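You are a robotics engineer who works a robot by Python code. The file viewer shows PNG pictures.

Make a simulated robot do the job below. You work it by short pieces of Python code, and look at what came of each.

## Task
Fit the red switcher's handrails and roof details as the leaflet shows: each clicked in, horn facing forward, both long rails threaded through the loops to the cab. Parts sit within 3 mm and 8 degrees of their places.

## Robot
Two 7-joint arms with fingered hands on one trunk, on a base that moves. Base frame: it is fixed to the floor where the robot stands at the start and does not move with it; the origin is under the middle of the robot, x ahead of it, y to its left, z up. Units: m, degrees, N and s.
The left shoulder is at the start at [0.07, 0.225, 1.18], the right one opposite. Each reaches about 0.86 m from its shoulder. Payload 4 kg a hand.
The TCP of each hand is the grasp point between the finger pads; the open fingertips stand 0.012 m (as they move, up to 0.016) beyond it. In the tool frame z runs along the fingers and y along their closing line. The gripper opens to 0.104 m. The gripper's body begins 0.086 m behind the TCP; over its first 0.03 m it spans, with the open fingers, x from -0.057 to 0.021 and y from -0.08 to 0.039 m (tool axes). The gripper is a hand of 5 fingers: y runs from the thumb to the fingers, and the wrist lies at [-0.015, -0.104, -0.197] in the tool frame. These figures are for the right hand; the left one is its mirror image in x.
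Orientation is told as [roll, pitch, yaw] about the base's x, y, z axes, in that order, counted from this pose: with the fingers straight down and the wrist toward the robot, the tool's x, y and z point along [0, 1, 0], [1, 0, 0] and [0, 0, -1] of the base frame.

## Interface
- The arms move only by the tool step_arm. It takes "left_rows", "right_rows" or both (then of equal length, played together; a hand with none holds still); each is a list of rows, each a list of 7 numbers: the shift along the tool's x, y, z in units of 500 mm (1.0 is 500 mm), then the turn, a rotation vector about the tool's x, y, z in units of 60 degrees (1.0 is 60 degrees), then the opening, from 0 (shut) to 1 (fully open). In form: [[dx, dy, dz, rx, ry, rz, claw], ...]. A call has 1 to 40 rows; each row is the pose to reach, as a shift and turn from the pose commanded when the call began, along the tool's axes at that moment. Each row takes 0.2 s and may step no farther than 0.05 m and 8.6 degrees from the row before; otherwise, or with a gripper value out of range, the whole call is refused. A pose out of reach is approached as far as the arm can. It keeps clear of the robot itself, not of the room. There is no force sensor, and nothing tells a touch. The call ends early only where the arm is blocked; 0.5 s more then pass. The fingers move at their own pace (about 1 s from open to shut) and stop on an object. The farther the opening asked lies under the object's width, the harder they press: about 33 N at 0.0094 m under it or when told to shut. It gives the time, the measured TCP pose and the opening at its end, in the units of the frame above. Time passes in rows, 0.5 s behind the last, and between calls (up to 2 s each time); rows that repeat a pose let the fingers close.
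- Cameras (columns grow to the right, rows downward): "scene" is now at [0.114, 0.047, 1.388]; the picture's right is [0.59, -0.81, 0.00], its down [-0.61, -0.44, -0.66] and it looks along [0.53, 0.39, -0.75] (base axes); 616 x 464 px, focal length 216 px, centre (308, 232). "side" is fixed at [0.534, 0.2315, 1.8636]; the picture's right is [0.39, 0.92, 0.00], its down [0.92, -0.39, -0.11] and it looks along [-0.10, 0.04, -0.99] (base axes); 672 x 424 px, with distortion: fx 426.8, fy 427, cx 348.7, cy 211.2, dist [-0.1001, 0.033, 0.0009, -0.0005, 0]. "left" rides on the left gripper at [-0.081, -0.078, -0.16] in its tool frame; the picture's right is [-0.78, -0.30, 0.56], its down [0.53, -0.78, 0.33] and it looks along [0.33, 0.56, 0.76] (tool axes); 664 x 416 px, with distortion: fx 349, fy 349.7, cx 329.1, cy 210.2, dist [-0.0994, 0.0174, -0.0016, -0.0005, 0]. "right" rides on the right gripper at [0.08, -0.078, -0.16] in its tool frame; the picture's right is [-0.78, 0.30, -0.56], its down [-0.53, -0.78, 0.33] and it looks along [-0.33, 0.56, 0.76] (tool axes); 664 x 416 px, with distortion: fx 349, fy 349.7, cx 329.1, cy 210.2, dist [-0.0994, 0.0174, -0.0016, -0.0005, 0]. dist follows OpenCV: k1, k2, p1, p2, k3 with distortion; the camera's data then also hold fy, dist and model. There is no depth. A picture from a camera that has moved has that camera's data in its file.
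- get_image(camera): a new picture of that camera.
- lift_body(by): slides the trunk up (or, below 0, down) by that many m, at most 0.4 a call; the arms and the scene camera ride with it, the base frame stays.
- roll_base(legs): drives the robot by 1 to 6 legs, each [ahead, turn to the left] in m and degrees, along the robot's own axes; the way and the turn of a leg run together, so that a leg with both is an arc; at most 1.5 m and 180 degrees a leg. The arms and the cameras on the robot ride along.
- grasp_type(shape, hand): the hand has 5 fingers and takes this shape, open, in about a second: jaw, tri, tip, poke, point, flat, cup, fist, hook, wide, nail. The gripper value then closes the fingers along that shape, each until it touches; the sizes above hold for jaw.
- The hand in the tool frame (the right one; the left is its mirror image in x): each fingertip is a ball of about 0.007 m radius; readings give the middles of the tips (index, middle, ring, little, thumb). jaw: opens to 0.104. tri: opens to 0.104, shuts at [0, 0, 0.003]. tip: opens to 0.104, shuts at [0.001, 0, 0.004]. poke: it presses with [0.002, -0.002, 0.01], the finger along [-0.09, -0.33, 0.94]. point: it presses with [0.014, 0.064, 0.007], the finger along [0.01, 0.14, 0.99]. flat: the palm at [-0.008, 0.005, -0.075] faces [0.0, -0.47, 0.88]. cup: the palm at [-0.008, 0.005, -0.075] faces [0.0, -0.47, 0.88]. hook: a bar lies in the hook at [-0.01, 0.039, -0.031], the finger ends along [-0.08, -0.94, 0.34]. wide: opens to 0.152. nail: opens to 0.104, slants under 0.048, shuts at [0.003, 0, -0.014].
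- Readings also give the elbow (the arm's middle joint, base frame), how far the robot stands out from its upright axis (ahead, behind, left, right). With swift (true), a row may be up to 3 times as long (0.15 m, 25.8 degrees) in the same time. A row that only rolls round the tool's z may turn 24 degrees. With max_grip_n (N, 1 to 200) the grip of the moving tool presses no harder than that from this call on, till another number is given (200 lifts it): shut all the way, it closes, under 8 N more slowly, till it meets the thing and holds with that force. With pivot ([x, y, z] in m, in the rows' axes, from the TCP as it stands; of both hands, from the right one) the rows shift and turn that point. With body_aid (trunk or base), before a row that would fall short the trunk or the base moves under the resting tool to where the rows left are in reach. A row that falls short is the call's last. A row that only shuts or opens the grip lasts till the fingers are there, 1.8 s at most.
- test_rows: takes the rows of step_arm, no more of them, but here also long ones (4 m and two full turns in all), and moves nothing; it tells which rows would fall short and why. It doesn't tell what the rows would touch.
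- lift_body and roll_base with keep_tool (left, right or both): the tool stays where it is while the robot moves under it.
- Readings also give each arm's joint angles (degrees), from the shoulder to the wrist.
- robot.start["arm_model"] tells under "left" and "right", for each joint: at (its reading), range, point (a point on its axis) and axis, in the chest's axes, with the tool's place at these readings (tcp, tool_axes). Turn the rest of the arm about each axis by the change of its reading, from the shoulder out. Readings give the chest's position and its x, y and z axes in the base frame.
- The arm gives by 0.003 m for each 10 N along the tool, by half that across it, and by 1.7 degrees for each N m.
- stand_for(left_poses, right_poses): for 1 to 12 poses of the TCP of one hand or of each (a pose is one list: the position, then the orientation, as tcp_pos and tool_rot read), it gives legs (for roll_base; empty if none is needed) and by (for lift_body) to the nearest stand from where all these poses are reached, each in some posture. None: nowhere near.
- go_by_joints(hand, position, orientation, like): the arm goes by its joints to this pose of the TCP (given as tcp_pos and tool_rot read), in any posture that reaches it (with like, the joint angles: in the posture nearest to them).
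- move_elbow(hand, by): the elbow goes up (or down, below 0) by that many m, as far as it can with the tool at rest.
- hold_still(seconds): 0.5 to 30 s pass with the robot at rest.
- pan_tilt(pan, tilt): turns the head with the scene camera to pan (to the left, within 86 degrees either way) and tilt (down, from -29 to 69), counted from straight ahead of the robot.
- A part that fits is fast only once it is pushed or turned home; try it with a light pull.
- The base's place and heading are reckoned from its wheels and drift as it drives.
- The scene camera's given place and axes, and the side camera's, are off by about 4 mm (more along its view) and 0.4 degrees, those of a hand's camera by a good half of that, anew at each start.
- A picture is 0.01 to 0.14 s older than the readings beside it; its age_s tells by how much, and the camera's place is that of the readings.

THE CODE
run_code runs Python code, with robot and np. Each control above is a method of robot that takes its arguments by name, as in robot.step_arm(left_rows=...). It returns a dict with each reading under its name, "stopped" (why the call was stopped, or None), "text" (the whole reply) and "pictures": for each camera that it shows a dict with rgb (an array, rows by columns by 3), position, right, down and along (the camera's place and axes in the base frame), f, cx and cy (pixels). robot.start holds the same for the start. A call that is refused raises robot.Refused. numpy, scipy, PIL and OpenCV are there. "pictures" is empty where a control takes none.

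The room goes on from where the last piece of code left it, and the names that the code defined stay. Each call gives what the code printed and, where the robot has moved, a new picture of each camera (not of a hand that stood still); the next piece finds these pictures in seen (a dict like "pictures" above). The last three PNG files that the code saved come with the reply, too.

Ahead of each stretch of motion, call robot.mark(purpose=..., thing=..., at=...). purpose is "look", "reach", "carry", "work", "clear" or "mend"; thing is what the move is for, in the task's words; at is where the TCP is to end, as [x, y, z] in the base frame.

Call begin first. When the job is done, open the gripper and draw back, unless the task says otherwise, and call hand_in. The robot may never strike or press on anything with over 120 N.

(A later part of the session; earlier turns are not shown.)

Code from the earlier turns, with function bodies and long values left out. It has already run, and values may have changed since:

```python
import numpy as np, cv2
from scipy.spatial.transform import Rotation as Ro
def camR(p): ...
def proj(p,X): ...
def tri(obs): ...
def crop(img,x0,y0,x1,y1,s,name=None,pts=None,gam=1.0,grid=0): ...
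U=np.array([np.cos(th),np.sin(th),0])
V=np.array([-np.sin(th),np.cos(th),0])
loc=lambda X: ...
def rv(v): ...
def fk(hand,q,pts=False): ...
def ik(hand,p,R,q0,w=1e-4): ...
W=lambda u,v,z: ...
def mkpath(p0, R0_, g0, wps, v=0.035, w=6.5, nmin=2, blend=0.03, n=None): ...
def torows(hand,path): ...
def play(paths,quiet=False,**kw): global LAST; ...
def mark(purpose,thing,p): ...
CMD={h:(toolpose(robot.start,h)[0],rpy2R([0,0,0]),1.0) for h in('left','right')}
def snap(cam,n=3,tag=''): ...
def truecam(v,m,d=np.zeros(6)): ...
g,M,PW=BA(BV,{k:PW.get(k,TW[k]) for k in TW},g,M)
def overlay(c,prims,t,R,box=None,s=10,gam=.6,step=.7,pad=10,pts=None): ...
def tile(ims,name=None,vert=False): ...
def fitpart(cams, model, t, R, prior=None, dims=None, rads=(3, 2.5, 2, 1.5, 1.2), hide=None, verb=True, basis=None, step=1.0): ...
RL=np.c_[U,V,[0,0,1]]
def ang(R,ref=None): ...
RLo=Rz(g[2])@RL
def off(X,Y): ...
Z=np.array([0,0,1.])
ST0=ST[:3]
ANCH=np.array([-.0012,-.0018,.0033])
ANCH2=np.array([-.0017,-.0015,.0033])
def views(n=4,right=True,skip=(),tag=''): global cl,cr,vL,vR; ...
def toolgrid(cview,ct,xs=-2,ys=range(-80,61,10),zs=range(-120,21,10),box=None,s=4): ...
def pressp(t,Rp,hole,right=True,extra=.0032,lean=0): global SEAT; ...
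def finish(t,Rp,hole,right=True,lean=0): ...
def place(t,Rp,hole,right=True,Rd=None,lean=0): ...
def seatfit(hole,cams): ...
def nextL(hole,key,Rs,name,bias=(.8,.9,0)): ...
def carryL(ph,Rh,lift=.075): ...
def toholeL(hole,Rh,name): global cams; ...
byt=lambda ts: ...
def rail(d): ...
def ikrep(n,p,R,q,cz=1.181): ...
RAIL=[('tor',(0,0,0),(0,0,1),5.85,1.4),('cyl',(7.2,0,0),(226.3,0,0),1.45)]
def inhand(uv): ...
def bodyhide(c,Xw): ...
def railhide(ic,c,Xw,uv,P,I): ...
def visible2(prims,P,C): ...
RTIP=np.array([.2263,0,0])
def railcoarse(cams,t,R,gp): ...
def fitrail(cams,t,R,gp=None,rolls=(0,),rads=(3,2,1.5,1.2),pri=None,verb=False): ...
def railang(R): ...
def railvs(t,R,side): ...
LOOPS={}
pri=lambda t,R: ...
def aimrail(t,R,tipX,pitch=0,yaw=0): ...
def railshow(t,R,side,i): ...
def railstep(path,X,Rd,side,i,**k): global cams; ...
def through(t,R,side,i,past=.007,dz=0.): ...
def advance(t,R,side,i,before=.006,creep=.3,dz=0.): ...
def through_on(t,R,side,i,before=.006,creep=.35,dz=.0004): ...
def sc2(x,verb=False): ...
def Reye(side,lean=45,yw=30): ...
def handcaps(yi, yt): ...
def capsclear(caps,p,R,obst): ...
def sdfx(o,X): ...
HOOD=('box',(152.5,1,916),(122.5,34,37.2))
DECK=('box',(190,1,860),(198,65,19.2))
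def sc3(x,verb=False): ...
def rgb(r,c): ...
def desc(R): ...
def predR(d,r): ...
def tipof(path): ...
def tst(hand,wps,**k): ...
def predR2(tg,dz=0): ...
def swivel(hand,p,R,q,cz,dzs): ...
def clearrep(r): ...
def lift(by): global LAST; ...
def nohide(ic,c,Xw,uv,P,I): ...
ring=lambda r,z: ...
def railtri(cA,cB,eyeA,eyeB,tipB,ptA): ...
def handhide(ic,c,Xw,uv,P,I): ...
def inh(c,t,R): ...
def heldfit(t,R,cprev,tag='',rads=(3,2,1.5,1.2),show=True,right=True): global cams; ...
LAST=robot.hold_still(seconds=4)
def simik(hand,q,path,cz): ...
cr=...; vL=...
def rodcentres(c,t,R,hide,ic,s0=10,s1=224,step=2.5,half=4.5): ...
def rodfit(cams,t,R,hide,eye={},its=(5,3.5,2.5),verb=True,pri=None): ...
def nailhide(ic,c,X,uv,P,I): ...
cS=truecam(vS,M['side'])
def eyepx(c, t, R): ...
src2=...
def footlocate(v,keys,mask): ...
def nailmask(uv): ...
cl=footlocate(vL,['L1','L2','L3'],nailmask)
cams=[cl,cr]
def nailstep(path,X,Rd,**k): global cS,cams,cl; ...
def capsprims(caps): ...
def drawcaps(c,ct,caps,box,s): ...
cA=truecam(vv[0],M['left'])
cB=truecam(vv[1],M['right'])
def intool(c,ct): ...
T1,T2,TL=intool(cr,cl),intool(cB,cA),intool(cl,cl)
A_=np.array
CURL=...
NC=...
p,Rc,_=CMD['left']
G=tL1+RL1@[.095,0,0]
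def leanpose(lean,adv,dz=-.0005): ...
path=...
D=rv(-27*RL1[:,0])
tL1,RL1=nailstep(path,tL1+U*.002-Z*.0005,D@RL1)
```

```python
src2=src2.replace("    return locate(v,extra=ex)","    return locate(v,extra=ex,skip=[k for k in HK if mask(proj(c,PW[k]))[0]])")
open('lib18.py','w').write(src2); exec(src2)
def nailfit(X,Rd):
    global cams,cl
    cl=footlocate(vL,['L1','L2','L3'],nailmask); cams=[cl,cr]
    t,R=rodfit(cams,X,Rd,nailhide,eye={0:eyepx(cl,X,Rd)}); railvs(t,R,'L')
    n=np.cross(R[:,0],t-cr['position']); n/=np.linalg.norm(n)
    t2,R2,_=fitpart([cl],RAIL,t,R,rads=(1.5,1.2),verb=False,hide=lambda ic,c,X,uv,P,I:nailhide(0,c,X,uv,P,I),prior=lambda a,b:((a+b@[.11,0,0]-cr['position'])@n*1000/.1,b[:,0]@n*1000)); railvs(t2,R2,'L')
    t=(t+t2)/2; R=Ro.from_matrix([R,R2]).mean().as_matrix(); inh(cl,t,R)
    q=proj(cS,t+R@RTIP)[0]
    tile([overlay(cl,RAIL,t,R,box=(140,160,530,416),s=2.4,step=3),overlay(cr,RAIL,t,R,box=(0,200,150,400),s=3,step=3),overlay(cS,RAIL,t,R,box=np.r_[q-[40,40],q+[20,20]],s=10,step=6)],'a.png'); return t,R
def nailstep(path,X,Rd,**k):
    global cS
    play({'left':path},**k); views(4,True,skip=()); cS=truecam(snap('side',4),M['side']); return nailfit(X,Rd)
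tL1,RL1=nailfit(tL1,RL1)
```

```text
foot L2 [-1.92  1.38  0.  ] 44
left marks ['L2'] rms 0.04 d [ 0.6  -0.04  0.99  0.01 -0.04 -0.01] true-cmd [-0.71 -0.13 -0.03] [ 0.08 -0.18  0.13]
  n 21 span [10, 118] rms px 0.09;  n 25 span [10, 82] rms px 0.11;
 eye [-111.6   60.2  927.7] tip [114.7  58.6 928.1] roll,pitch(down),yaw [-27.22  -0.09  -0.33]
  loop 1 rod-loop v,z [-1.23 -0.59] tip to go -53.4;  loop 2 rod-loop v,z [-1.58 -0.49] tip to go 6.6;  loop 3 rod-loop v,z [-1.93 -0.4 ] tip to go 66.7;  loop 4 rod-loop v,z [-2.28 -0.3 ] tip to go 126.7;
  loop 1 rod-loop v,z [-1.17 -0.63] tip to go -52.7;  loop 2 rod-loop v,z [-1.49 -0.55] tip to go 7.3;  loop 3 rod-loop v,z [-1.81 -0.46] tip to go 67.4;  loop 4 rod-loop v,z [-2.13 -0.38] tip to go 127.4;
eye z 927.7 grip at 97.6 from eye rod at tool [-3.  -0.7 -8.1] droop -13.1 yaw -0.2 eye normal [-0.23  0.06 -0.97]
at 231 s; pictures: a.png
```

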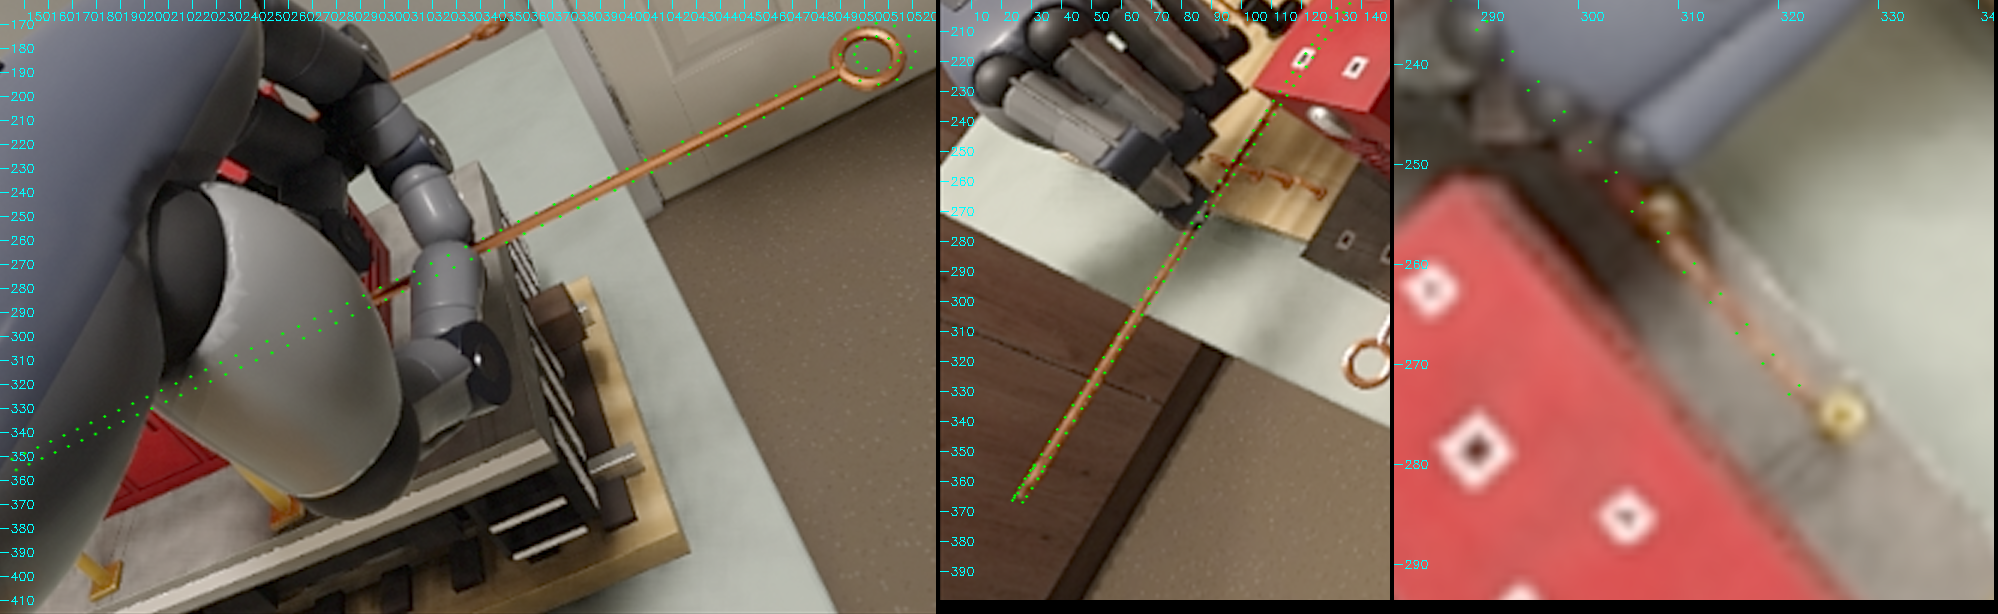

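```python
tL1=tL1+RL1[:,0]*.0026
e=V*.0011+Z*.0006; go_=U*.026; p,Rc,_=CMD['left']
path=[(p+e+go_*f,Rc,0.) for f in(0,.07,.2,.38,.6,.8,.94,1)]
tL1,RL1=nailstep(path,tL1+e+go_,RL1)
```

```text
left t 232.7 uvz [ 12.3  56.6 922.1] err [-1.1  0.7  0.7] [ 0.11 -0.11  0.07] w 0.0 q [18, 44, -30, 96, 111, -60, -65]
left marks ['E1', 'E2', 'E4'] rms 0.06 d [ 0.5  -0.77  0.1   0.04  0.01  0.05] true-cmd [-1.07  0.34 -0.04] [ 0.16 -0.09  0.18]
  foot L2 [-0.5   1.6   0.01] 60
left marks ['E1', 'E2', 'E4', 'L2'] rms 0.10 d [ 0.65 -1.11 -0.14  0.06 -0.08 -0.01] true-cmd [-1.05 -0.03 -0.28] [ 0.16 -0.18  0.12]
  n 21 span [10, 115] rms px 0.22;  n 17 span [10, 75] rms px 0.11;
 eye [-83.7  61.6 928.2] tip [142.6  60.3 929.1] roll,pitch(down),yaw [-26.68  -0.24  -0.25]
  loop 1 rod-loop v,z [0.61 0.19] tip to go -81.3;  loop 2 rod-loop v,z [0.35 0.44] tip to go -21.3;  loop 3 rod-loop v,z [0.09 0.7 ] tip to go 38.8;  loop 4 rod-loop v,z [-0.18  0.95] tip to go 98.8;
  loop 1 rod-loop v,z [0.56 0.21] tip to go -81.4;  loop 2 rod-loop v,z [0.21 0.51] tip to go -21.3;  loop 3 rod-loop v,z [-0.14  0.82] tip to go 38.7;  loop 4 rod-loop v,z [-0.48  1.12] tip to go 98.8;
eye z 928.1 grip at 95.1 from eye rod at tool [-3.  -0.8 -8.6] droop -13.3 yaw -0.1 eye normal [-0.23 -0.02 -0.97]
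at 233 s; pictures: scene, left, side, a.png
```

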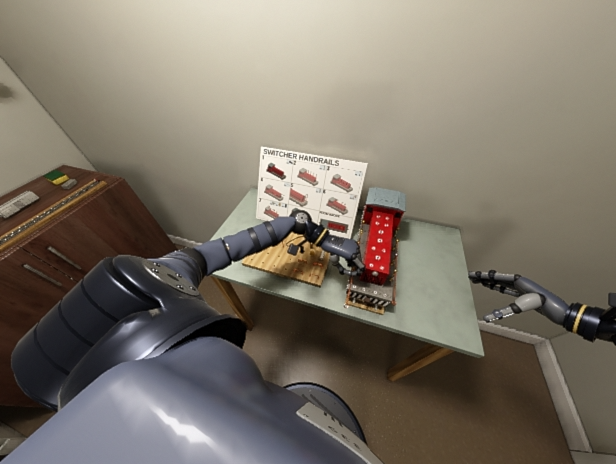

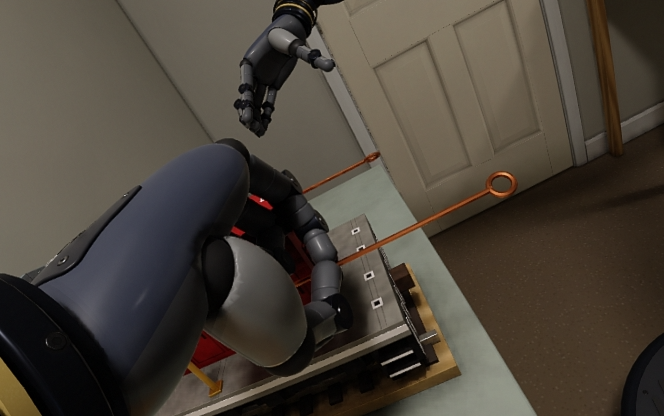

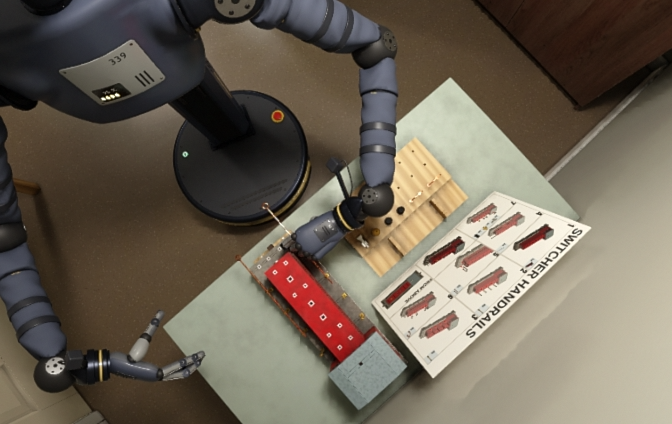

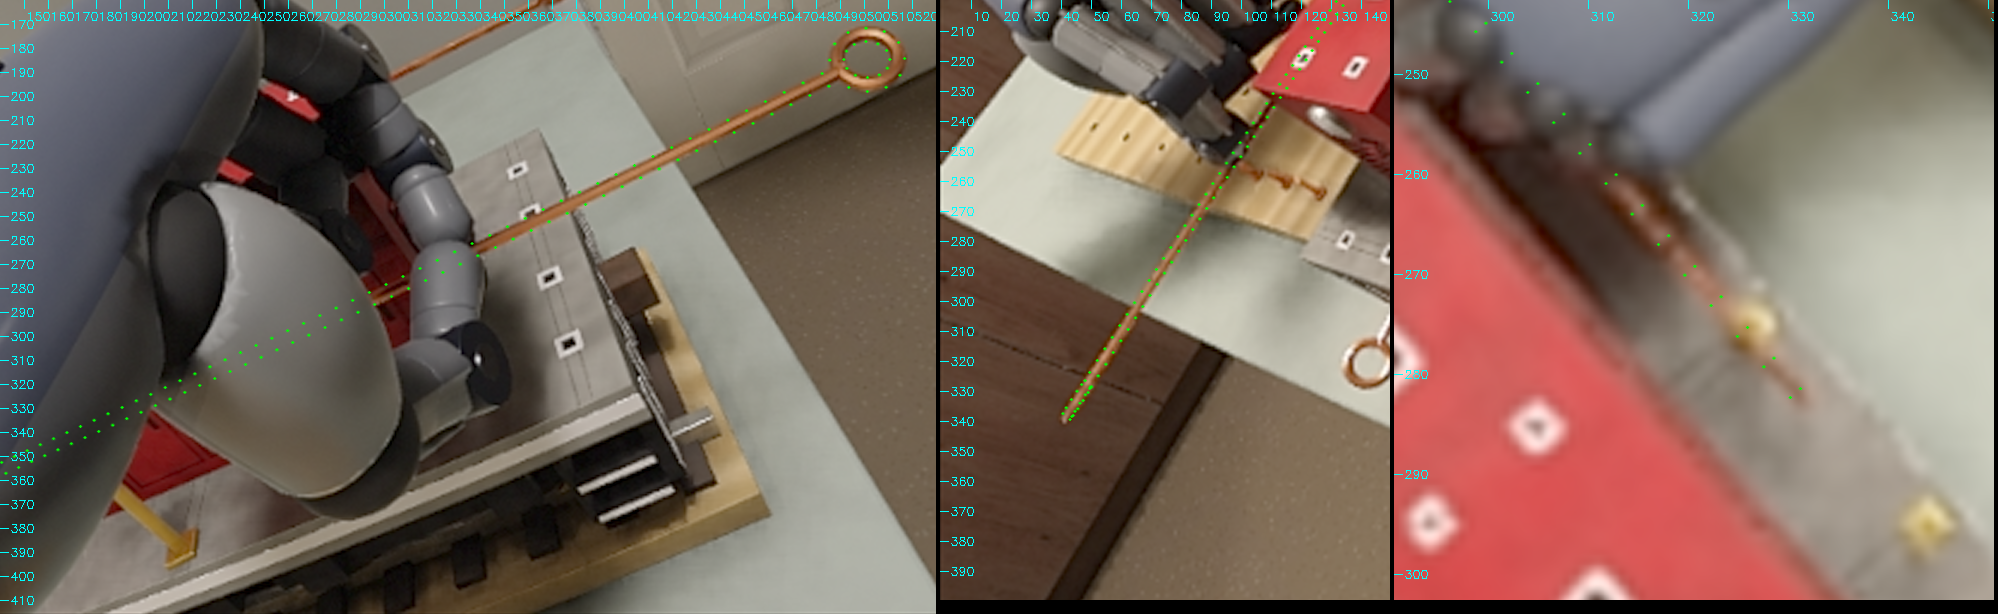

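```python
t_,R__,_=fitpart([cl],ST0,PW['L2']+Z*.00235,RLo,rads=(2,1.5,1.2),hide=lambda ic,c,X,uv,P,I:nailmask(uv),step=.7,prior=lambda a,b:np.r_[(a-PW['L2'])[2]*1000-2.35,ang(b,RLo)[:2]/3]); print('L2',off(t_,PW['L2']),ang(R__,RLo).round(1))
def Rflat(side,a):
    # fingers level, thumb on top; a = angle of the fingers from the rail's line, coming from outside
    s=-1 if side=='L' else 1; z=U*np.cos(np.radians(a))+s*V*np.sin(np.radians(a)); y=-Z; return np.c_[np.cross(y,z),y,z]
CZ=1.274
def bestik(hand,p,R,q0s):
    out=[]
    for q0 in q0s:
        q,e,mg=ik(hand,p-[0,0,CZ],R,q0)
        if e<.002: out.append((q.round(0).tolist(),round(mg),(fk(hand,q,True)[2][3]+[0,0,CZ]).round(2).tolist()))
    return out
qL=np.array(LAST['left_joint angles']); qR=np.array(LAST['right_joint angles'])
for a in(45,60):
    for u in(-84,56):
        print('L',a,u,bestik('left',W(u,60,925),Rflat('L',a),[qL,qL+[0,0,0,0,0,0,170],[20,50,-50,120,-60,50,-60],[20,50,-50,120,0,-50,100]]))
for a in(45,60):
    for u in(-37,56):
        print('R',a,u,bestik('right',W(u,-58,925),Rflat('R',a),[qR,qR+[0,0,0,0,0,0,90],[20,50,0,100,60,-50,60],[20,50,0,100,0,50,-100]]))
for u in(-37,56): print('left hand on R eye',u,bestik('left',W(u,-58,925),Rflat('R',0),[qL+[0,0,0,0,0,0,170],[20,50,-50,120,0,-50,100],[20,50,-50,120,-60,50,-60]]))
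```

```text
fit n [98] rms 0.61 moved [-2.07  1.16  1.44 -0.94 -1.66  4.26] sd [1.13 0.56 0.89 0.64 1.09 1.46] []
L2 [-1.59  1.76  3.79] [-1.4 -1.3  4.3]
L 45 -84 [([12.0, 55.0, -78.0, 138.0, -28.0, -59.0, -109.0], 6, [0.12, 0.48, 1.07]), ([15.0, 55.0, -81.0, 138.0, 152.0, 60.0, 73.0], 6, [0.13, 0.48, 1.08]), ([12.0, 55.0, -78.0, 138.0, -28.0, -59.0, -109.0], 6, [0.12, 0.48, 1.07]), ([-42.0, -4.0, -8.0, 138.0, 17.0, -48.0, 148.0], 6, [-0.14, 0.2, 1.02])]
L 45 56 [([38.0, 59.0, -83.0, 123.0, -6.0, -43.0, -108.0], 21, [0.19, 0.5, 1.13]), ([-15.0, -2.0, 2.0, 123.0, 24.0, -62.0, 149.0], 21, [0.01, 0.21, 0.95]), ([-14.0, 13.0, -8.0, 123.0, -157.0, 55.0, -14.0], 7, [0.01, 0.3, 0.96]), ([-15.0, -2.0, 2.0, 123.0, 24.0, -62.0, 149.0], 21, [0.01, 0.21, 0.95])]
L 60 -84 [([23.0, 64.0, -84.0, 136.0, -21.0, -40.0, -113.0], 8, [0.13, 0.51, 1.13]), ([-36.0, 5.0, -2.0, 136.0, 37.0, -57.0, 136.0], 8, [-0.11, 0.25, 1.0]), ([-36.0, 13.0, -6.0, 136.0, -145.0, 53.0, -35.0], 8, [-0.1, 0.3, 1.0]), ([-36.0, 5.0, -2.0, 136.0, 37.0, -57.0, 136.0], 8, [-0.11, 0.25, 1.0])]
L 60 56 [([51.0, 64.0, -95.0, 119.0, 0.0, -23.0, -115.0], 25, [0.2, 0.51, 1.17]), ([-10.0, 8.0, 4.0, 119.0, 43.0, -67.0, 138.0], 25, [0.03, 0.27, 0.95]), ([-8.0, 33.0, -14.0, 119.0, -135.0, 48.0, -19.0], 25, [0.05, 0.4, 1.0]), ([-10.0, 8.0, 4.0, 119.0, 43.0, -67.0, 138.0], 25, [0.03, 0.27, 0.95])]
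R 45 -37 [([9.0, 32.0, -43.0, 117.0, -135.0, 49.0, -19.0], 27, [0.13, -0.39, 0.99]), ([9.0, 32.0, -43.0, 117.0, -135.0, 49.0, -19.0], 27, [0.13, -0.39, 0.99]), ([-5.0, 9.0, -19.0, 117.0, 42.0, -69.0, 137.0], 27, [0.06, -0.27, 0.95]), ([9.0, 32.0, -43.0, 117.0, -135.0, 49.0, -19.0], 27, [0.13, -0.39, 0.99])]
R 45 56 [([35.0, 31.0, -62.0, 100.0, -126.0, 38.0, -12.0], 38, [0.24, -0.38, 1.04]), ([35.0, 31.0, -62.0, 100.0, -126.0, 38.0, -12.0], 38, [0.24, -0.38, 1.04]), ([11.0, 6.0, -23.0, 100.0, 44.0, -66.0, 139.0], 29, [0.15, -0.25, 0.95]), ([35.0, 31.0, -62.0, 100.0, -126.0, 38.0, -12.0], 38, [0.24, -0.38, 1.04])]
R 60 -37 [([34.0, 43.0, -67.0, 110.0, -106.0, 36.0, -33.0], 34, [0.22, -0.44, 1.07]), ([34.0, 43.0, -67.0, 110.0, -106.0, 36.0, -33.0], 34, [0.22, -0.44, 1.07]), ([7.0, 22.0, -27.0, 110.0, 62.0, -67.0, 131.0], 34, [0.13, -0.34, 0.97]), ([34.0, 43.0, -67.0, 110.0, -106.0, 36.0, -33.0], 34, [0.22, -0.44, 1.07])]
R 60 56 [([47.0, 33.0, -74.0, 91.0, -92.0, 36.0, -43.0], 53, [0.28, -0.39, 1.08]), ([47.0, 33.0, -74.0, 91.0, -92.0, 36.0, -43.0], 53, [0.28, -0.39, 1.08]), ([25.0, 19.0, -37.0, 91.0, 68.0, -62.0, 130.0], 42, [0.22, -0.32, 0.99]), ([47.0, 33.0, -74.0, 91.0, -92.0, 36.0, -43.0], 53, [0.28, -0.39, 1.08])]
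left hand on R eye -37 [([-3.0, -8.0, -52.0, 104.0, 124.0, 85.0, 62.0], 15, [0.07, 0.16, 0.95]), ([3.0, -4.0, -58.0, 104.0, -50.0, -91.0, -113.0], 19, [0.1, 0.19, 0.95])]
left hand on R eye 56 []
at 233 s; pictures: none, as the robot has not moved
```

```python
p,Rc,_=CMD['left']; RfL=Rflat('L',40)
print('turn',np.degrees(Ro.from_matrix(RfL@Rc.T).magnitude()),(RL.T@Ro.from_matrix(RfL@Rc.T).as_rotvec()).round(2))
EYEL=W(-84,60.5,921)
P1=p+RL@np.array([-8,22,38])/1000; Ppre=EYEL-RfL[:,2]*.035
def slerp(Ra,Rb,f): return rv(np.degrees(Ro.from_matrix(Rb@Ra.T).as_rotvec())*f)@Ra
path=mkpath(P1,Rc,.12,[(W(-50,125,975),slerp(Rc,RfL,.55),.12),(Ppre,RfL,.12)],v=.04,w=8,blend=.08)
print(len(path))
HB=NC+[(A_([0,-8,-14.]),A_([0,-30,-24.]),10),(A_([0,-30,-24.]),A_([5,-35,-70.]),20),(A_([15,0,-95.]),A_([15,-45,-140.]),42),(A_([15,-45,-140.]),A_([15,-104,-197.]),48),(A_([-88,-88,-172.]),A_([-88,-88,-173.]),25)]
TABLE=('box',(230,280,780),(279,490,20)); TRAYB=('box',(110,300,835),(105,150,35)); ROD=('cyl',(-92,60,921),(142,60,929),7)
sim=simik('left',qL,[(P1,Rc,0)]+path,CZ)[1:]
for (a,b,_),(q,e_) in list(zip(path,sim))[::2]: print((loc(a)*1000).round(0),q.round(0),'elbow',e_.round(2),'clear hood,deck,table,tray,rod',capsclear(HB,a,b,[HOOD,DECK,TABLE,TRAYB,ROD]).round(0))
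print(robot.test_rows(left_rows=torows('left',[(P1,Rc,.12)]+path))['text'][:300])
```

```text
turn 161.5474680556177 [ 0.77 -2.35 -1.35]
28
[  5.  78. 960.] [ 16.  50. -27. 102. 114. -61. -62.] elbow [0.15 0.47 1.07] clear hood,deck,table,tray,rod [ 45.  79. 145.  81.  37.]
[  2.  81. 960.] [ 17.  50. -27. 104. 112. -62. -63.] elbow [0.15 0.47 1.07] clear hood,deck,table,tray,rod [ 48.  82. 147.  82.  39.]
[ -4.  86. 962.] [ 17.  52. -28. 108. 108. -62. -66.] elbow [0.15 0.48 1.08] clear hood,deck,table,tray,rod [ 57.  88. 151.  85.  44.]
[-13.  93. 964.] [ 18.  55. -29. 114. 101. -63. -70.] elbow [0.15 0.49 1.09] clear hood,deck,table,tray,rod [ 66.  94. 158.  91.  49.]
[-22. 101. 967.] [ 19.  58. -30. 121.  93. -63. -74.] elbow [0.15 0.5  1.11] clear hood,deck,table,tray,rod [ 80. 100. 166.  98.  55.]
[-31. 109. 970.] [ 19.  61. -32. 129.  84. -63. -77.] elbow [0.14 0.51 1.12] clear hood,deck,table,tray,rod [ 97. 107. 172. 106.  57.]
[-41. 117. 972.] [ 18.  63. -34. 136.  73. -63. -80.] elbow [0.13 0.52 1.13] clear hood,deck,table,tray,rod [111. 114. 172. 115.  61.]
[-51. 121. 971.] [ 16.  65. -38. 143.  58. -64. -83.] elbow [0.13 0.52 1.13] clear hood,deck,table,tray,rod [120. 118. 167. 121.  60.]
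[-62. 116. 964.] [ 13.  62. -43. 147.  40. -67. -86.] elbow [0.12 0.51 1.12] clear hood,deck,table,tray,rod [123. 115. 155. 121.  51.]
[-75. 108. 953.] [  8.  59. -51. 149.  19. -69. -92.] elbow [0.11 0.5  1.09] clear hood,deck,table,tray,rod [126. 111. 143. 121.  35.]
[-87.  99. 942.] [   3.   56.  -59.  148.   -2.  -68. -100.] elbow [0.09 0.49 1.08] clear hood,deck,table,tray,rod [131. 109. 131. 124.  29.]
[-99.  91. 932.] [  -1.   55.  -65.  145.  -20.  -65. -105.] elbow [0.08 0.48 1.07] clear hood,deck,table,tray,rod [140. 109. 121. 129.  26.]
[-107.   86.  925.] [  -3.   54.  -68.  141.  -31.  -63. -108.] elbow [0.07 0.48 1.06] clear hood,deck,table,tray,rod [147. 111. 114. 131.  20.]
[-110.   83.  922.] [  -4.   53.  -70.  140.  -36.  -62. -109.] elbow [0.06 0.48 1.06] clear hood,deck,table,tray,rod [151. 112. 111. 132.  18.]
left hand would fall short: row 17, 18, 19, 20, 21, 22, 23, 24, 25, 26, 27, 28, 29 (row 17: joint 4 at its end (1 is at the shoulder); short by 0.004 m and 4.0 degrees; another posture of the arm reaches the last pose; with body_aid the robot looks for a place from which the rows are in reach)
left
at 233 s; pictures: scene, side
```

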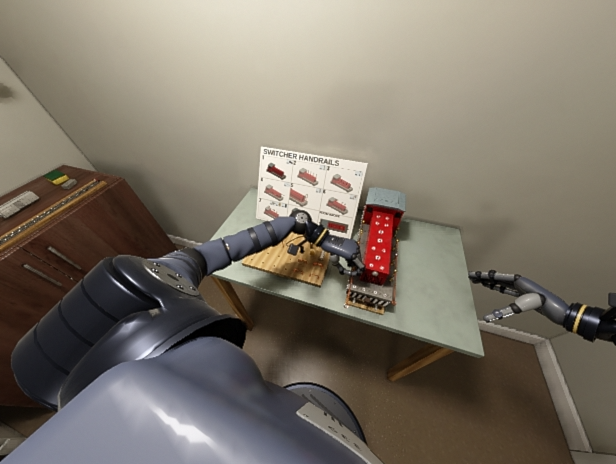

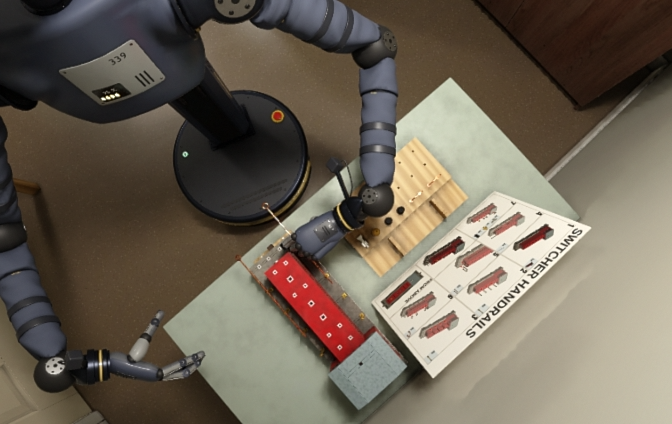

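```python
RfL=Rflat('L',45); Ppre=EYEL-RfL[:,2]*.03
for mid,f in[((-25,115,930),.62),((-35,115,920),.7)]:
    path=mkpath(P1,Rc,.12,[(W(*mid),slerp(Rc,RfL,f),.12),(Ppre,RfL,.12)],v=.04,w=8,blend=.08)
    sim=simik('left',qL,[(P1,Rc,0)]+path,CZ)[1:]
    print(mid,len(path),'max q4',max(q[3] for q,_ in sim).round(0),'min clear',np.min([capsclear(HB,a,b,[HOOD,DECK,TABLE,TRAYB,ROD]) for a,b,_ in path],0).round(0))
    print(robot.test_rows(left_rows=torows('left',[(P1,Rc,.12)]+path))['text'][:200])
```

```text
(-25, 115, 930) 29 max q4 143.0 min clear [ 44.  73. 105.  77.  14.]
every row is in reach
left fingertips at the last pose, as now bent (base frame): [[0.319, 0.132, 0.916], [0.274, 0.138, 0.924], [0.26, 0.127, 0.926], [0.251, 0.119, 0.928], [0.317, 0.131, 0.929]]
(-35, 115, 920) 29 max q4 142.0 min clear [ 44.  69. 100.  74.  16.]
every row is in reach
left fingertips at the last pose, as now bent (base frame): [[0.319, 0.132, 0.916], [0.274, 0.138, 0.924], [0.26, 0.127, 0.926], [0.251, 0.119, 0.928], [0.317, 0.131, 0.929]]
at 233 s; pictures: scene, side
```

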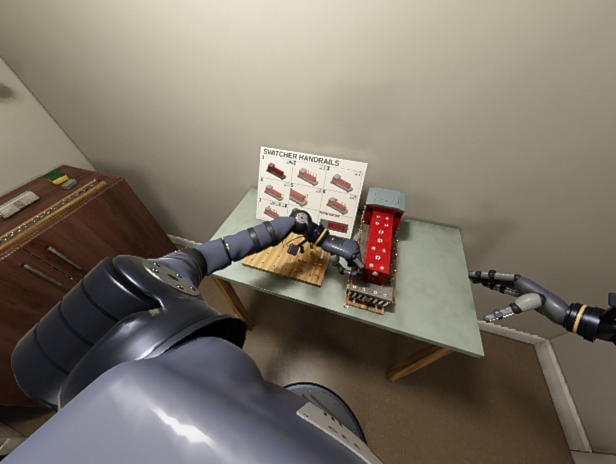

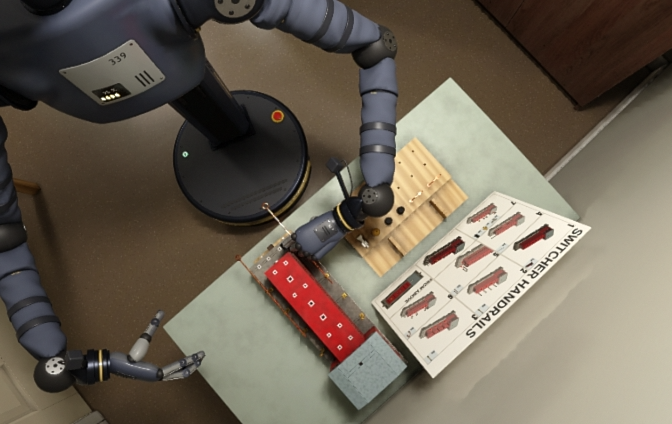

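```python
pathEye=path
pn=p-Z*.0015
mark('clear','left long rail',P1)
r=play({'left':[(pn,Rc,0.),(pn,Rc,.11),(pn,Rc,.11),(pn,Rc,.11)]})
cams=views(4,True); cl=footlocate(vL,['L2'],nailmask); cams=[cl,cr]
X=tL1-Z*.007; Rd=rv(-2.4*V)@RL1
t_,R__=rodfit(cams,X,Rd,nailhide,its=(7,5,3.5,2.5)); railvs(t_,R__,'L')
tile([overlay(cl,RAIL,t_,R__,box=(140,160,530,416),s=2.4,step=3),overlay(cr,RAIL,t_,R__,box=(0,200,150,400),s=3,step=3)],'a.png')
```

```text
left t 234.6 uvz [ 13.2  55.2 920.6] err [-0.1 -0.6  0.7] [ 0.11 -0.11  0.07] w 0.0115 q [18, 44, -30, 95, 111, -60, -65]
left marks ['E1', 'E2', 'E3', 'E4'] rms 0.04 d [ 0.69  0.53 -0.33  0.   -0.01  0.08] true-cmd [-0.61 -0.07 -0.23] [ 0.08 -0.06  0.17]
  foot L2 [-1.23 -0.06  0.01] 59
left marks ['E1', 'E2', 'E3', 'E4', 'L2'] rms 0.10 d [ 0.6   0.6  -0.15  0.08 -0.11  0.04] true-cmd [-0.67  0.03 -0.04] [ 0.12 -0.19  0.13]
  n 13 span [10, 82] rms px 0.10;  n 14 span [10, 75] rms px 0.11;
 eye [-83.7  59.7 921.7] tip [142.4  60.  930.6] roll,pitch(down),yaw [-31.27  -2.27   0.15]
  loop 1 rod-loop v,z [-0.29 -1.18] tip to go -81.2;  loop 2 rod-loop v,z [-0.13  1.2 ] tip to go -21.1;  loop 3 rod-loop v,z [0.02 3.59] tip to go 39.0;  loop 4 rod-loop v,z [0.17 5.97] tip to go 99.1;
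at 235 s; pictures: scene, left, side, a.png
```

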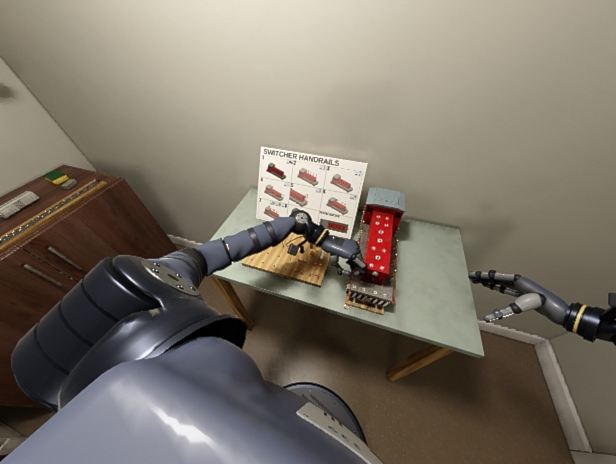

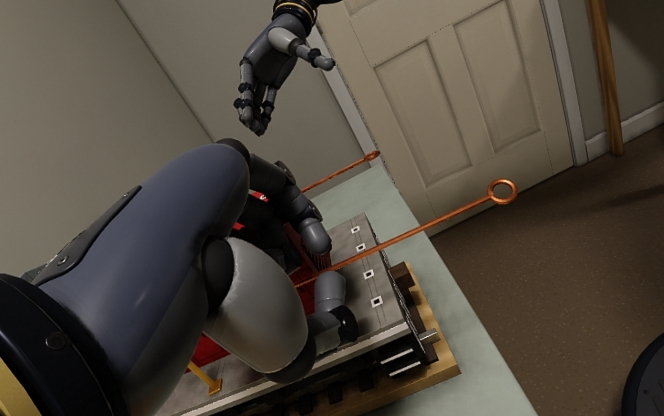

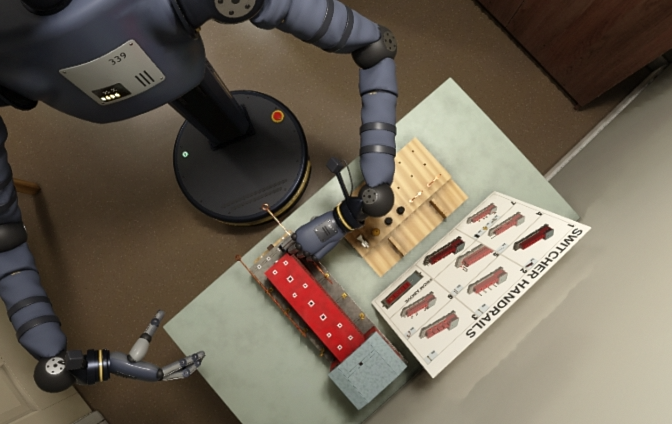

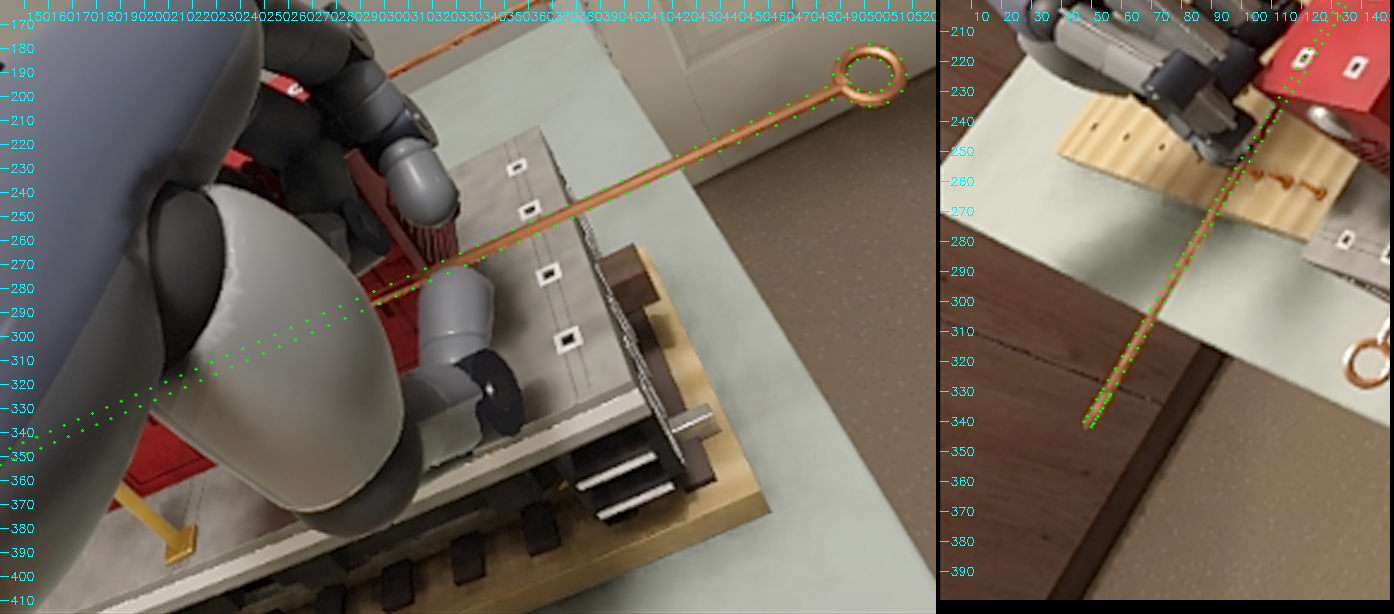

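```python
tL1,RL1=t_,R__; EYEL=tL1.copy()
print('ANCH',ANCH,'ANCH2',ANCH2)
Ppre=EYEL-RfL@ANCH2-RfL[:,2]*.028
p,Rc,g=CMD['left']
up=[(p+(P1-p)*f,Rc,g) for f in(.06,.22,.5,.8)]
path=up+mkpath(P1,Rc,.12,[(W(-35,115,920),slerp(Rc,RfL,.7),.12),(Ppre,RfL,.12)],v=.04,w=8,blend=.08)[2:]
tx=robot.test_rows(left_rows=torows('left',path))['text']; print(tx[:100])
if tx.startswith('every'):
    mark('reach',"left long rail's eye",EYEL-RfL@ANCH2)
    r=play({'left':path})
    r=robot.grasp_type(shape='tip',hand='left'); LAST=r; CMD['left']=CMD['left'][:2]+(1.,)
    cams=views(4,True)
    tile([overlay(cl,RAIL,tL1,RL1,box=(250,130,664,416),s=2.4,step=3),overlay(cr,RAIL,tL1,RL1,box=(0,200,150,416),s=3,step=3)],'a.png')
```

```text
ANCH [-0.0012 -0.0018  0.0033] ANCH2 [-0.0017 -0.0015  0.0033]
every row is in reach
left fingertips at the last pose, as now bent (base frame): [[0.317, 0.129, 0.
left t 241.1 uvz [-108.5   79.8  919. ] err [-1.4 -0.8 -1.2] [-0.03 -0.1  -0.35] w 0.0128 q [-9, 55, -62, 139, -32, -53, -115]
left marks ['G1a', 'G3a', 'E1', 'E2', 'E3'] rms 0.06 d [ 0.89 -0.47  0.13  0.02  0.   -0.15] true-cmd [-0.52 -1.06 -0.19] [-0.08 -0.07 -0.29]
at 242 s; pictures: scene, left, side, a.png
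```

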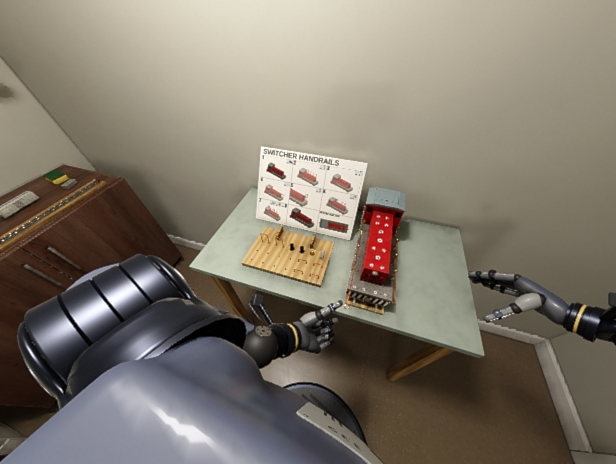

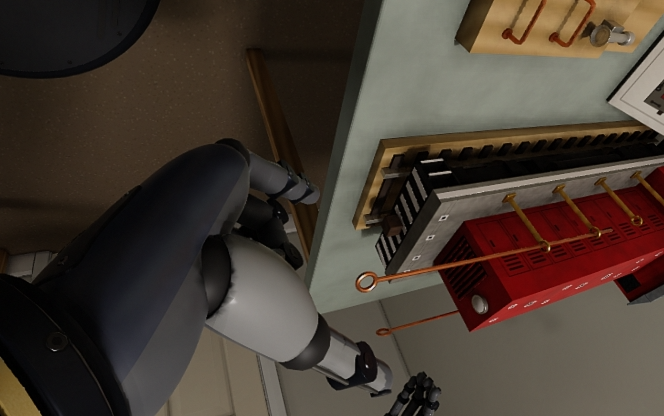

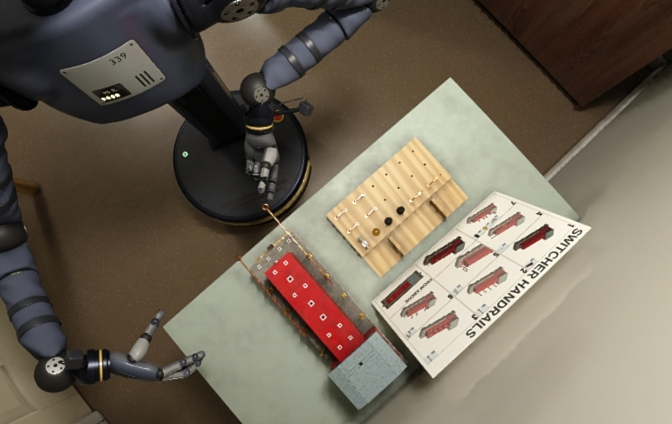

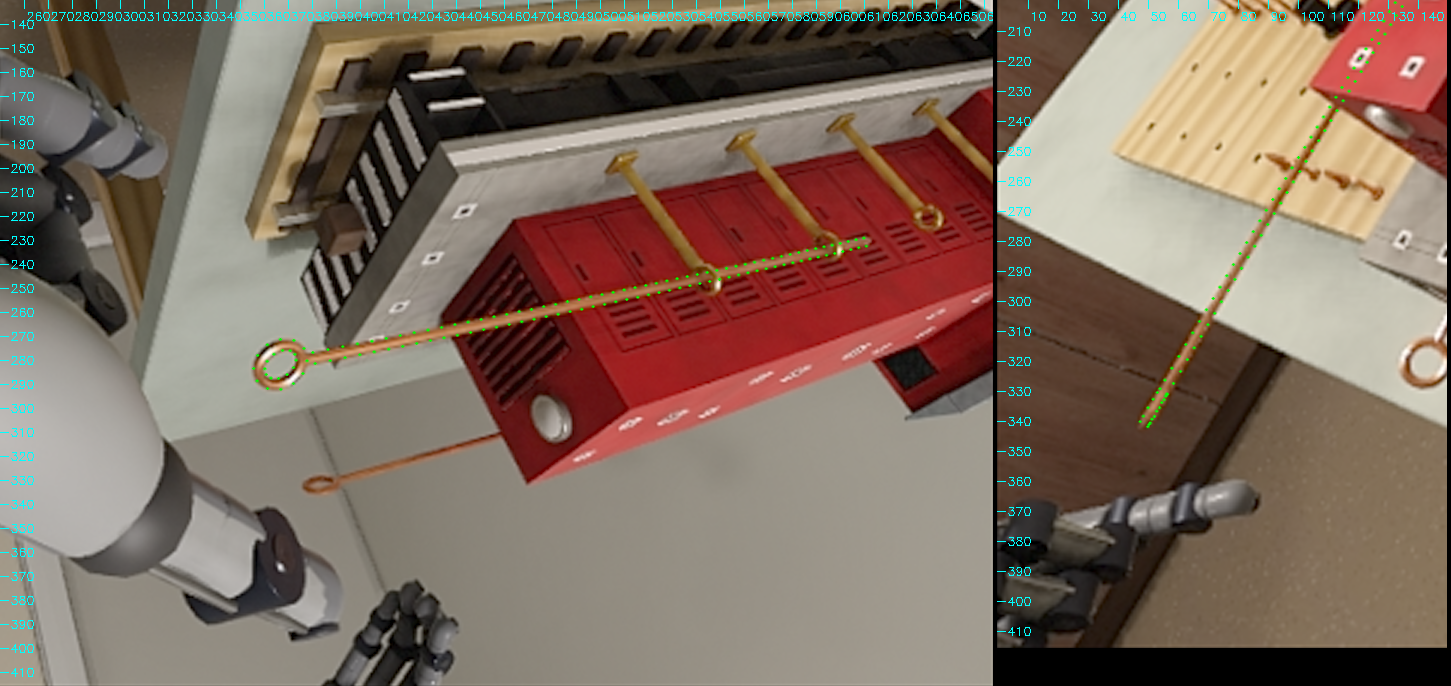

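```python
def flathide(ic,c,X,uv,P,I):
    ct=cams[0]; Xt=(X-ct['tp'])@ct['tR']*1000
    m=bodyhide(c,X)
    for k in LOOPS: m|=np.linalg.norm(X-LOOPS[k],axis=1)<.008
    return m|(np.linalg.norm(Xt,axis=1)<(16 if ic==0 else 26))
tL1,RL1=rodfit(cams,tL1,RL1,flathide,eye={0:eyepx(cl,tL1,RL1)}); railvs(tL1,RL1,'L')
p,Rc,g=CMD['left']; e=tL1+Z*.001-(cl['tp']+cl['tR']@ANCH2); pg=p+e
path=mkpath(p,Rc,1.,[(pg,Rc,.2)],n=6); path=[(a,b,gg) for (a,b,_),gg in zip(path,(.7,.45,.25,.2,.2,.2))]
r=play({'left':path})
cams=views(4,True); ft=np.array(r['left_fingertips']); mid=cl['tp']+cl['tR']@ANCH2
print('eye - anchor',off(tL1,mid),'tips',(ft[[0,4]]*1000).round(1).tolist())
tile([overlay(cl,RAIL,tL1,RL1,box=(290,230,400,320),s=7,step=2,pts=proj(cl,mid)),overlay(cr,RAIL,tL1,RL1,box=(0,290,100,390),s=6,step=2,pts=proj(cr,cl['tp']+ft[[0,4]]@cl['tR'].T))],'a.png')
```

```text
n 62 span [10, 222] rms px 0.20;  n 37 span [10, 115] rms px 0.11;
 eye [-84.   59.7 921.7] tip [142.2  59.3 930. ] roll,pitch(down),yaw [-31.26  -2.11  -0.04]
  loop 1 rod-loop v,z [-0.75 -1.56] tip to go -81.0;  loop 2 rod-loop v,z [-0.8   0.66] tip to go -20.9;  loop 3 rod-loop v,z [-0.84  2.88] tip to go 39.2;  loop 4 rod-loop v,z [-0.88  5.1 ] tip to go 99.3;
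left t 243.7 uvz [-88.2  62.2 921.1] err [-1.2  0.2 -0.3] [-0.05 -0.09 -0.15] w 0.0214 q [-4, 52, -62, 138, -26, -54, -119]
left marks ['G1b', 'E1', 'E2', 'E3'] rms 0.08 d [ 0.35 -0.85  0.41 -0.01  0.   -0.07] true-cmd [-0.36 -0.69  0.41] [-0.05 -0.11 -0.21]
eye - anchor [-0.15 -0.38 -1.6 ] tips [[-0.7, 14.3, 3.9], [0.5, -18.3, 3.0]]
at 244 s; pictures: scene, left, side, a.png
```

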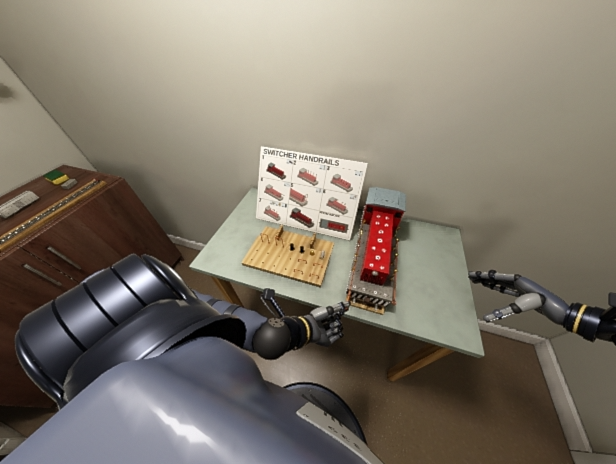

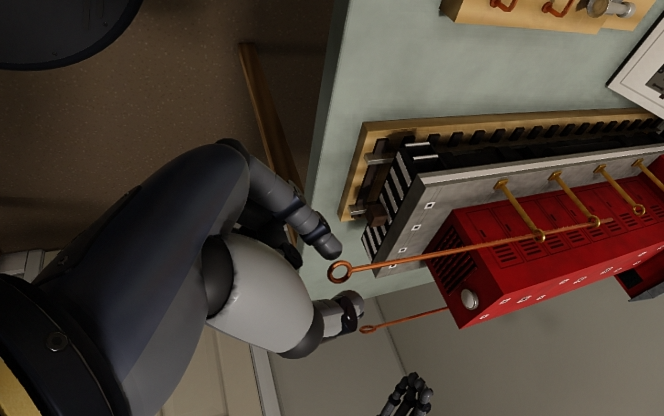

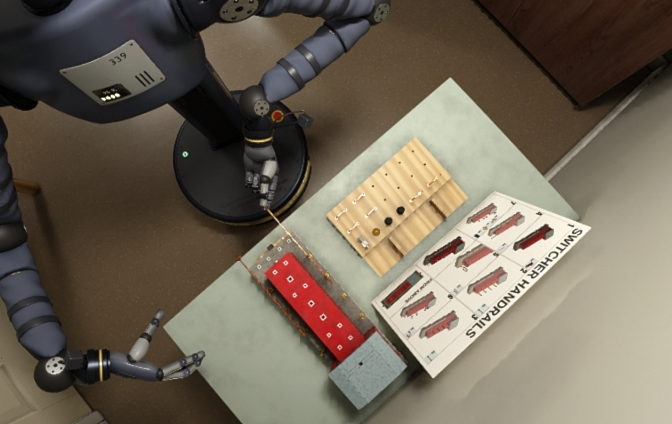

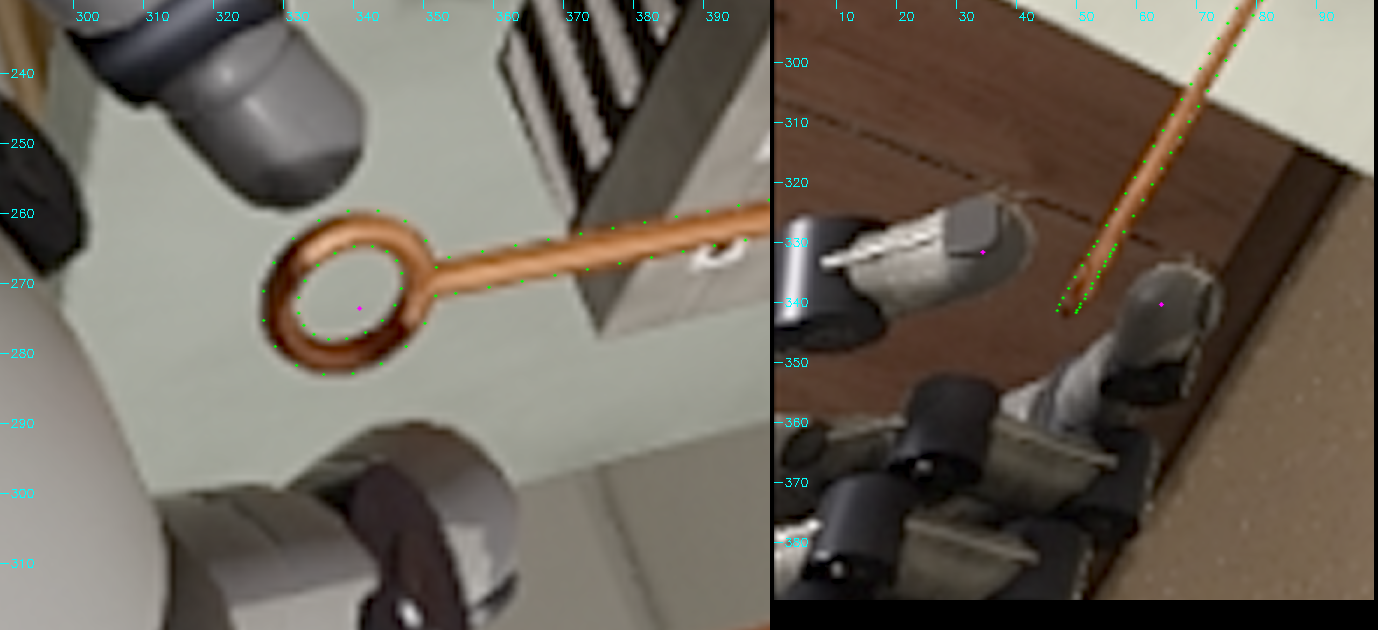

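```python
def flatfit(side,X,Rd,i,hand='left',show=True):
    global cams
    ct=cams[0]; ft=np.array(LAST[hand+'_fingertips']); an=ANCH2 if hand=='left' else ANCH2*[-1,1,1]
    mid=ct['tp']+ct['tR']@an
    t,R=rodfit(cams,X,Rd,flathide,pri=lambda t,R:(t-mid)*1000/.7); railvs(t,R,side)
    print('tips',(ft[[0,4]]*1000).round(1).tolist(),'pinch',(loc(mid)*1000).round(1))
    if show:
        q=proj(ct,LOOPS[side+str(i)])[0]; qe=proj(ct,t)[0]
        tile([overlay(ct,RAIL,t,R,box=np.r_[qe-[35,35],qe+[45,35]],s=7,step=2),overlay(ct,RAIL,t,R,box=np.r_[q-[50,30],q+[35,30]],s=9,step=3,pts=proj(ct,[LOOPS[side+str(i)],t+R@RTIP]))],'a.png')
    return t,R
p,Rc,g=CMD['left']
r=play({'left':[(p,Rc,0.),(p,Rc,0.)]},max_grip_n=7)
print((np.array(r['left_fingertips'])[[0,4]]*1000).round(1))
cams=views(4,True); tL1,RL1=flatfit('L',tL1+Z*.0015,rv(-1.7*V)@RLo,2)
crop(cr['f32'],0,290,100,390,6,'b.png',gam=.6)
```

```text
left t 245.2 uvz [-88.3  62.1 921.1] err [-1.3  0.2 -0.3] [-0.09 -0.04 -0.05] w 0.0 q [-4, 52, -62, 138, -26, -54, -119]
[[-2.7  0.7  4. ]
 [-1.  -9.8  2.6]]
left marks ['G1a', 'G3a', 'G3b', 'E1', 'E2', 'E3', 'B'] rms 0.11 d [ 0.89 -0.99  0.17 -0.1   0.05 -0.21] true-cmd [ 0.03 -1.02  0.2 ] [-0.15  0.01 -0.31]
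  n 65 span [12, 222] rms px 0.12;  n 34 span [22, 115] rms px 0.41;
 eye [-83.4  59.7 924.9] tip [142.8  60.  929.7] roll,pitch(down),yaw [-0.   -1.23  0.14]
  loop 1 rod-loop v,z [-0.3  -0.62] tip to go -81.6;  loop 2 rod-loop v,z [-0.15  0.67] tip to go -21.5;  loop 3 rod-loop v,z [-0.    1.96] tip to go 38.6;  loop 4 rod-loop v,z [0.15 3.25] tip to go 98.6;
tips [[-2.7, 0.7, 4.0], [-1.0, -9.8, 2.6]] pinch [-83.4  59.8 923.1]
at 245 s; pictures: scene, left, side, a.png, b.png
```

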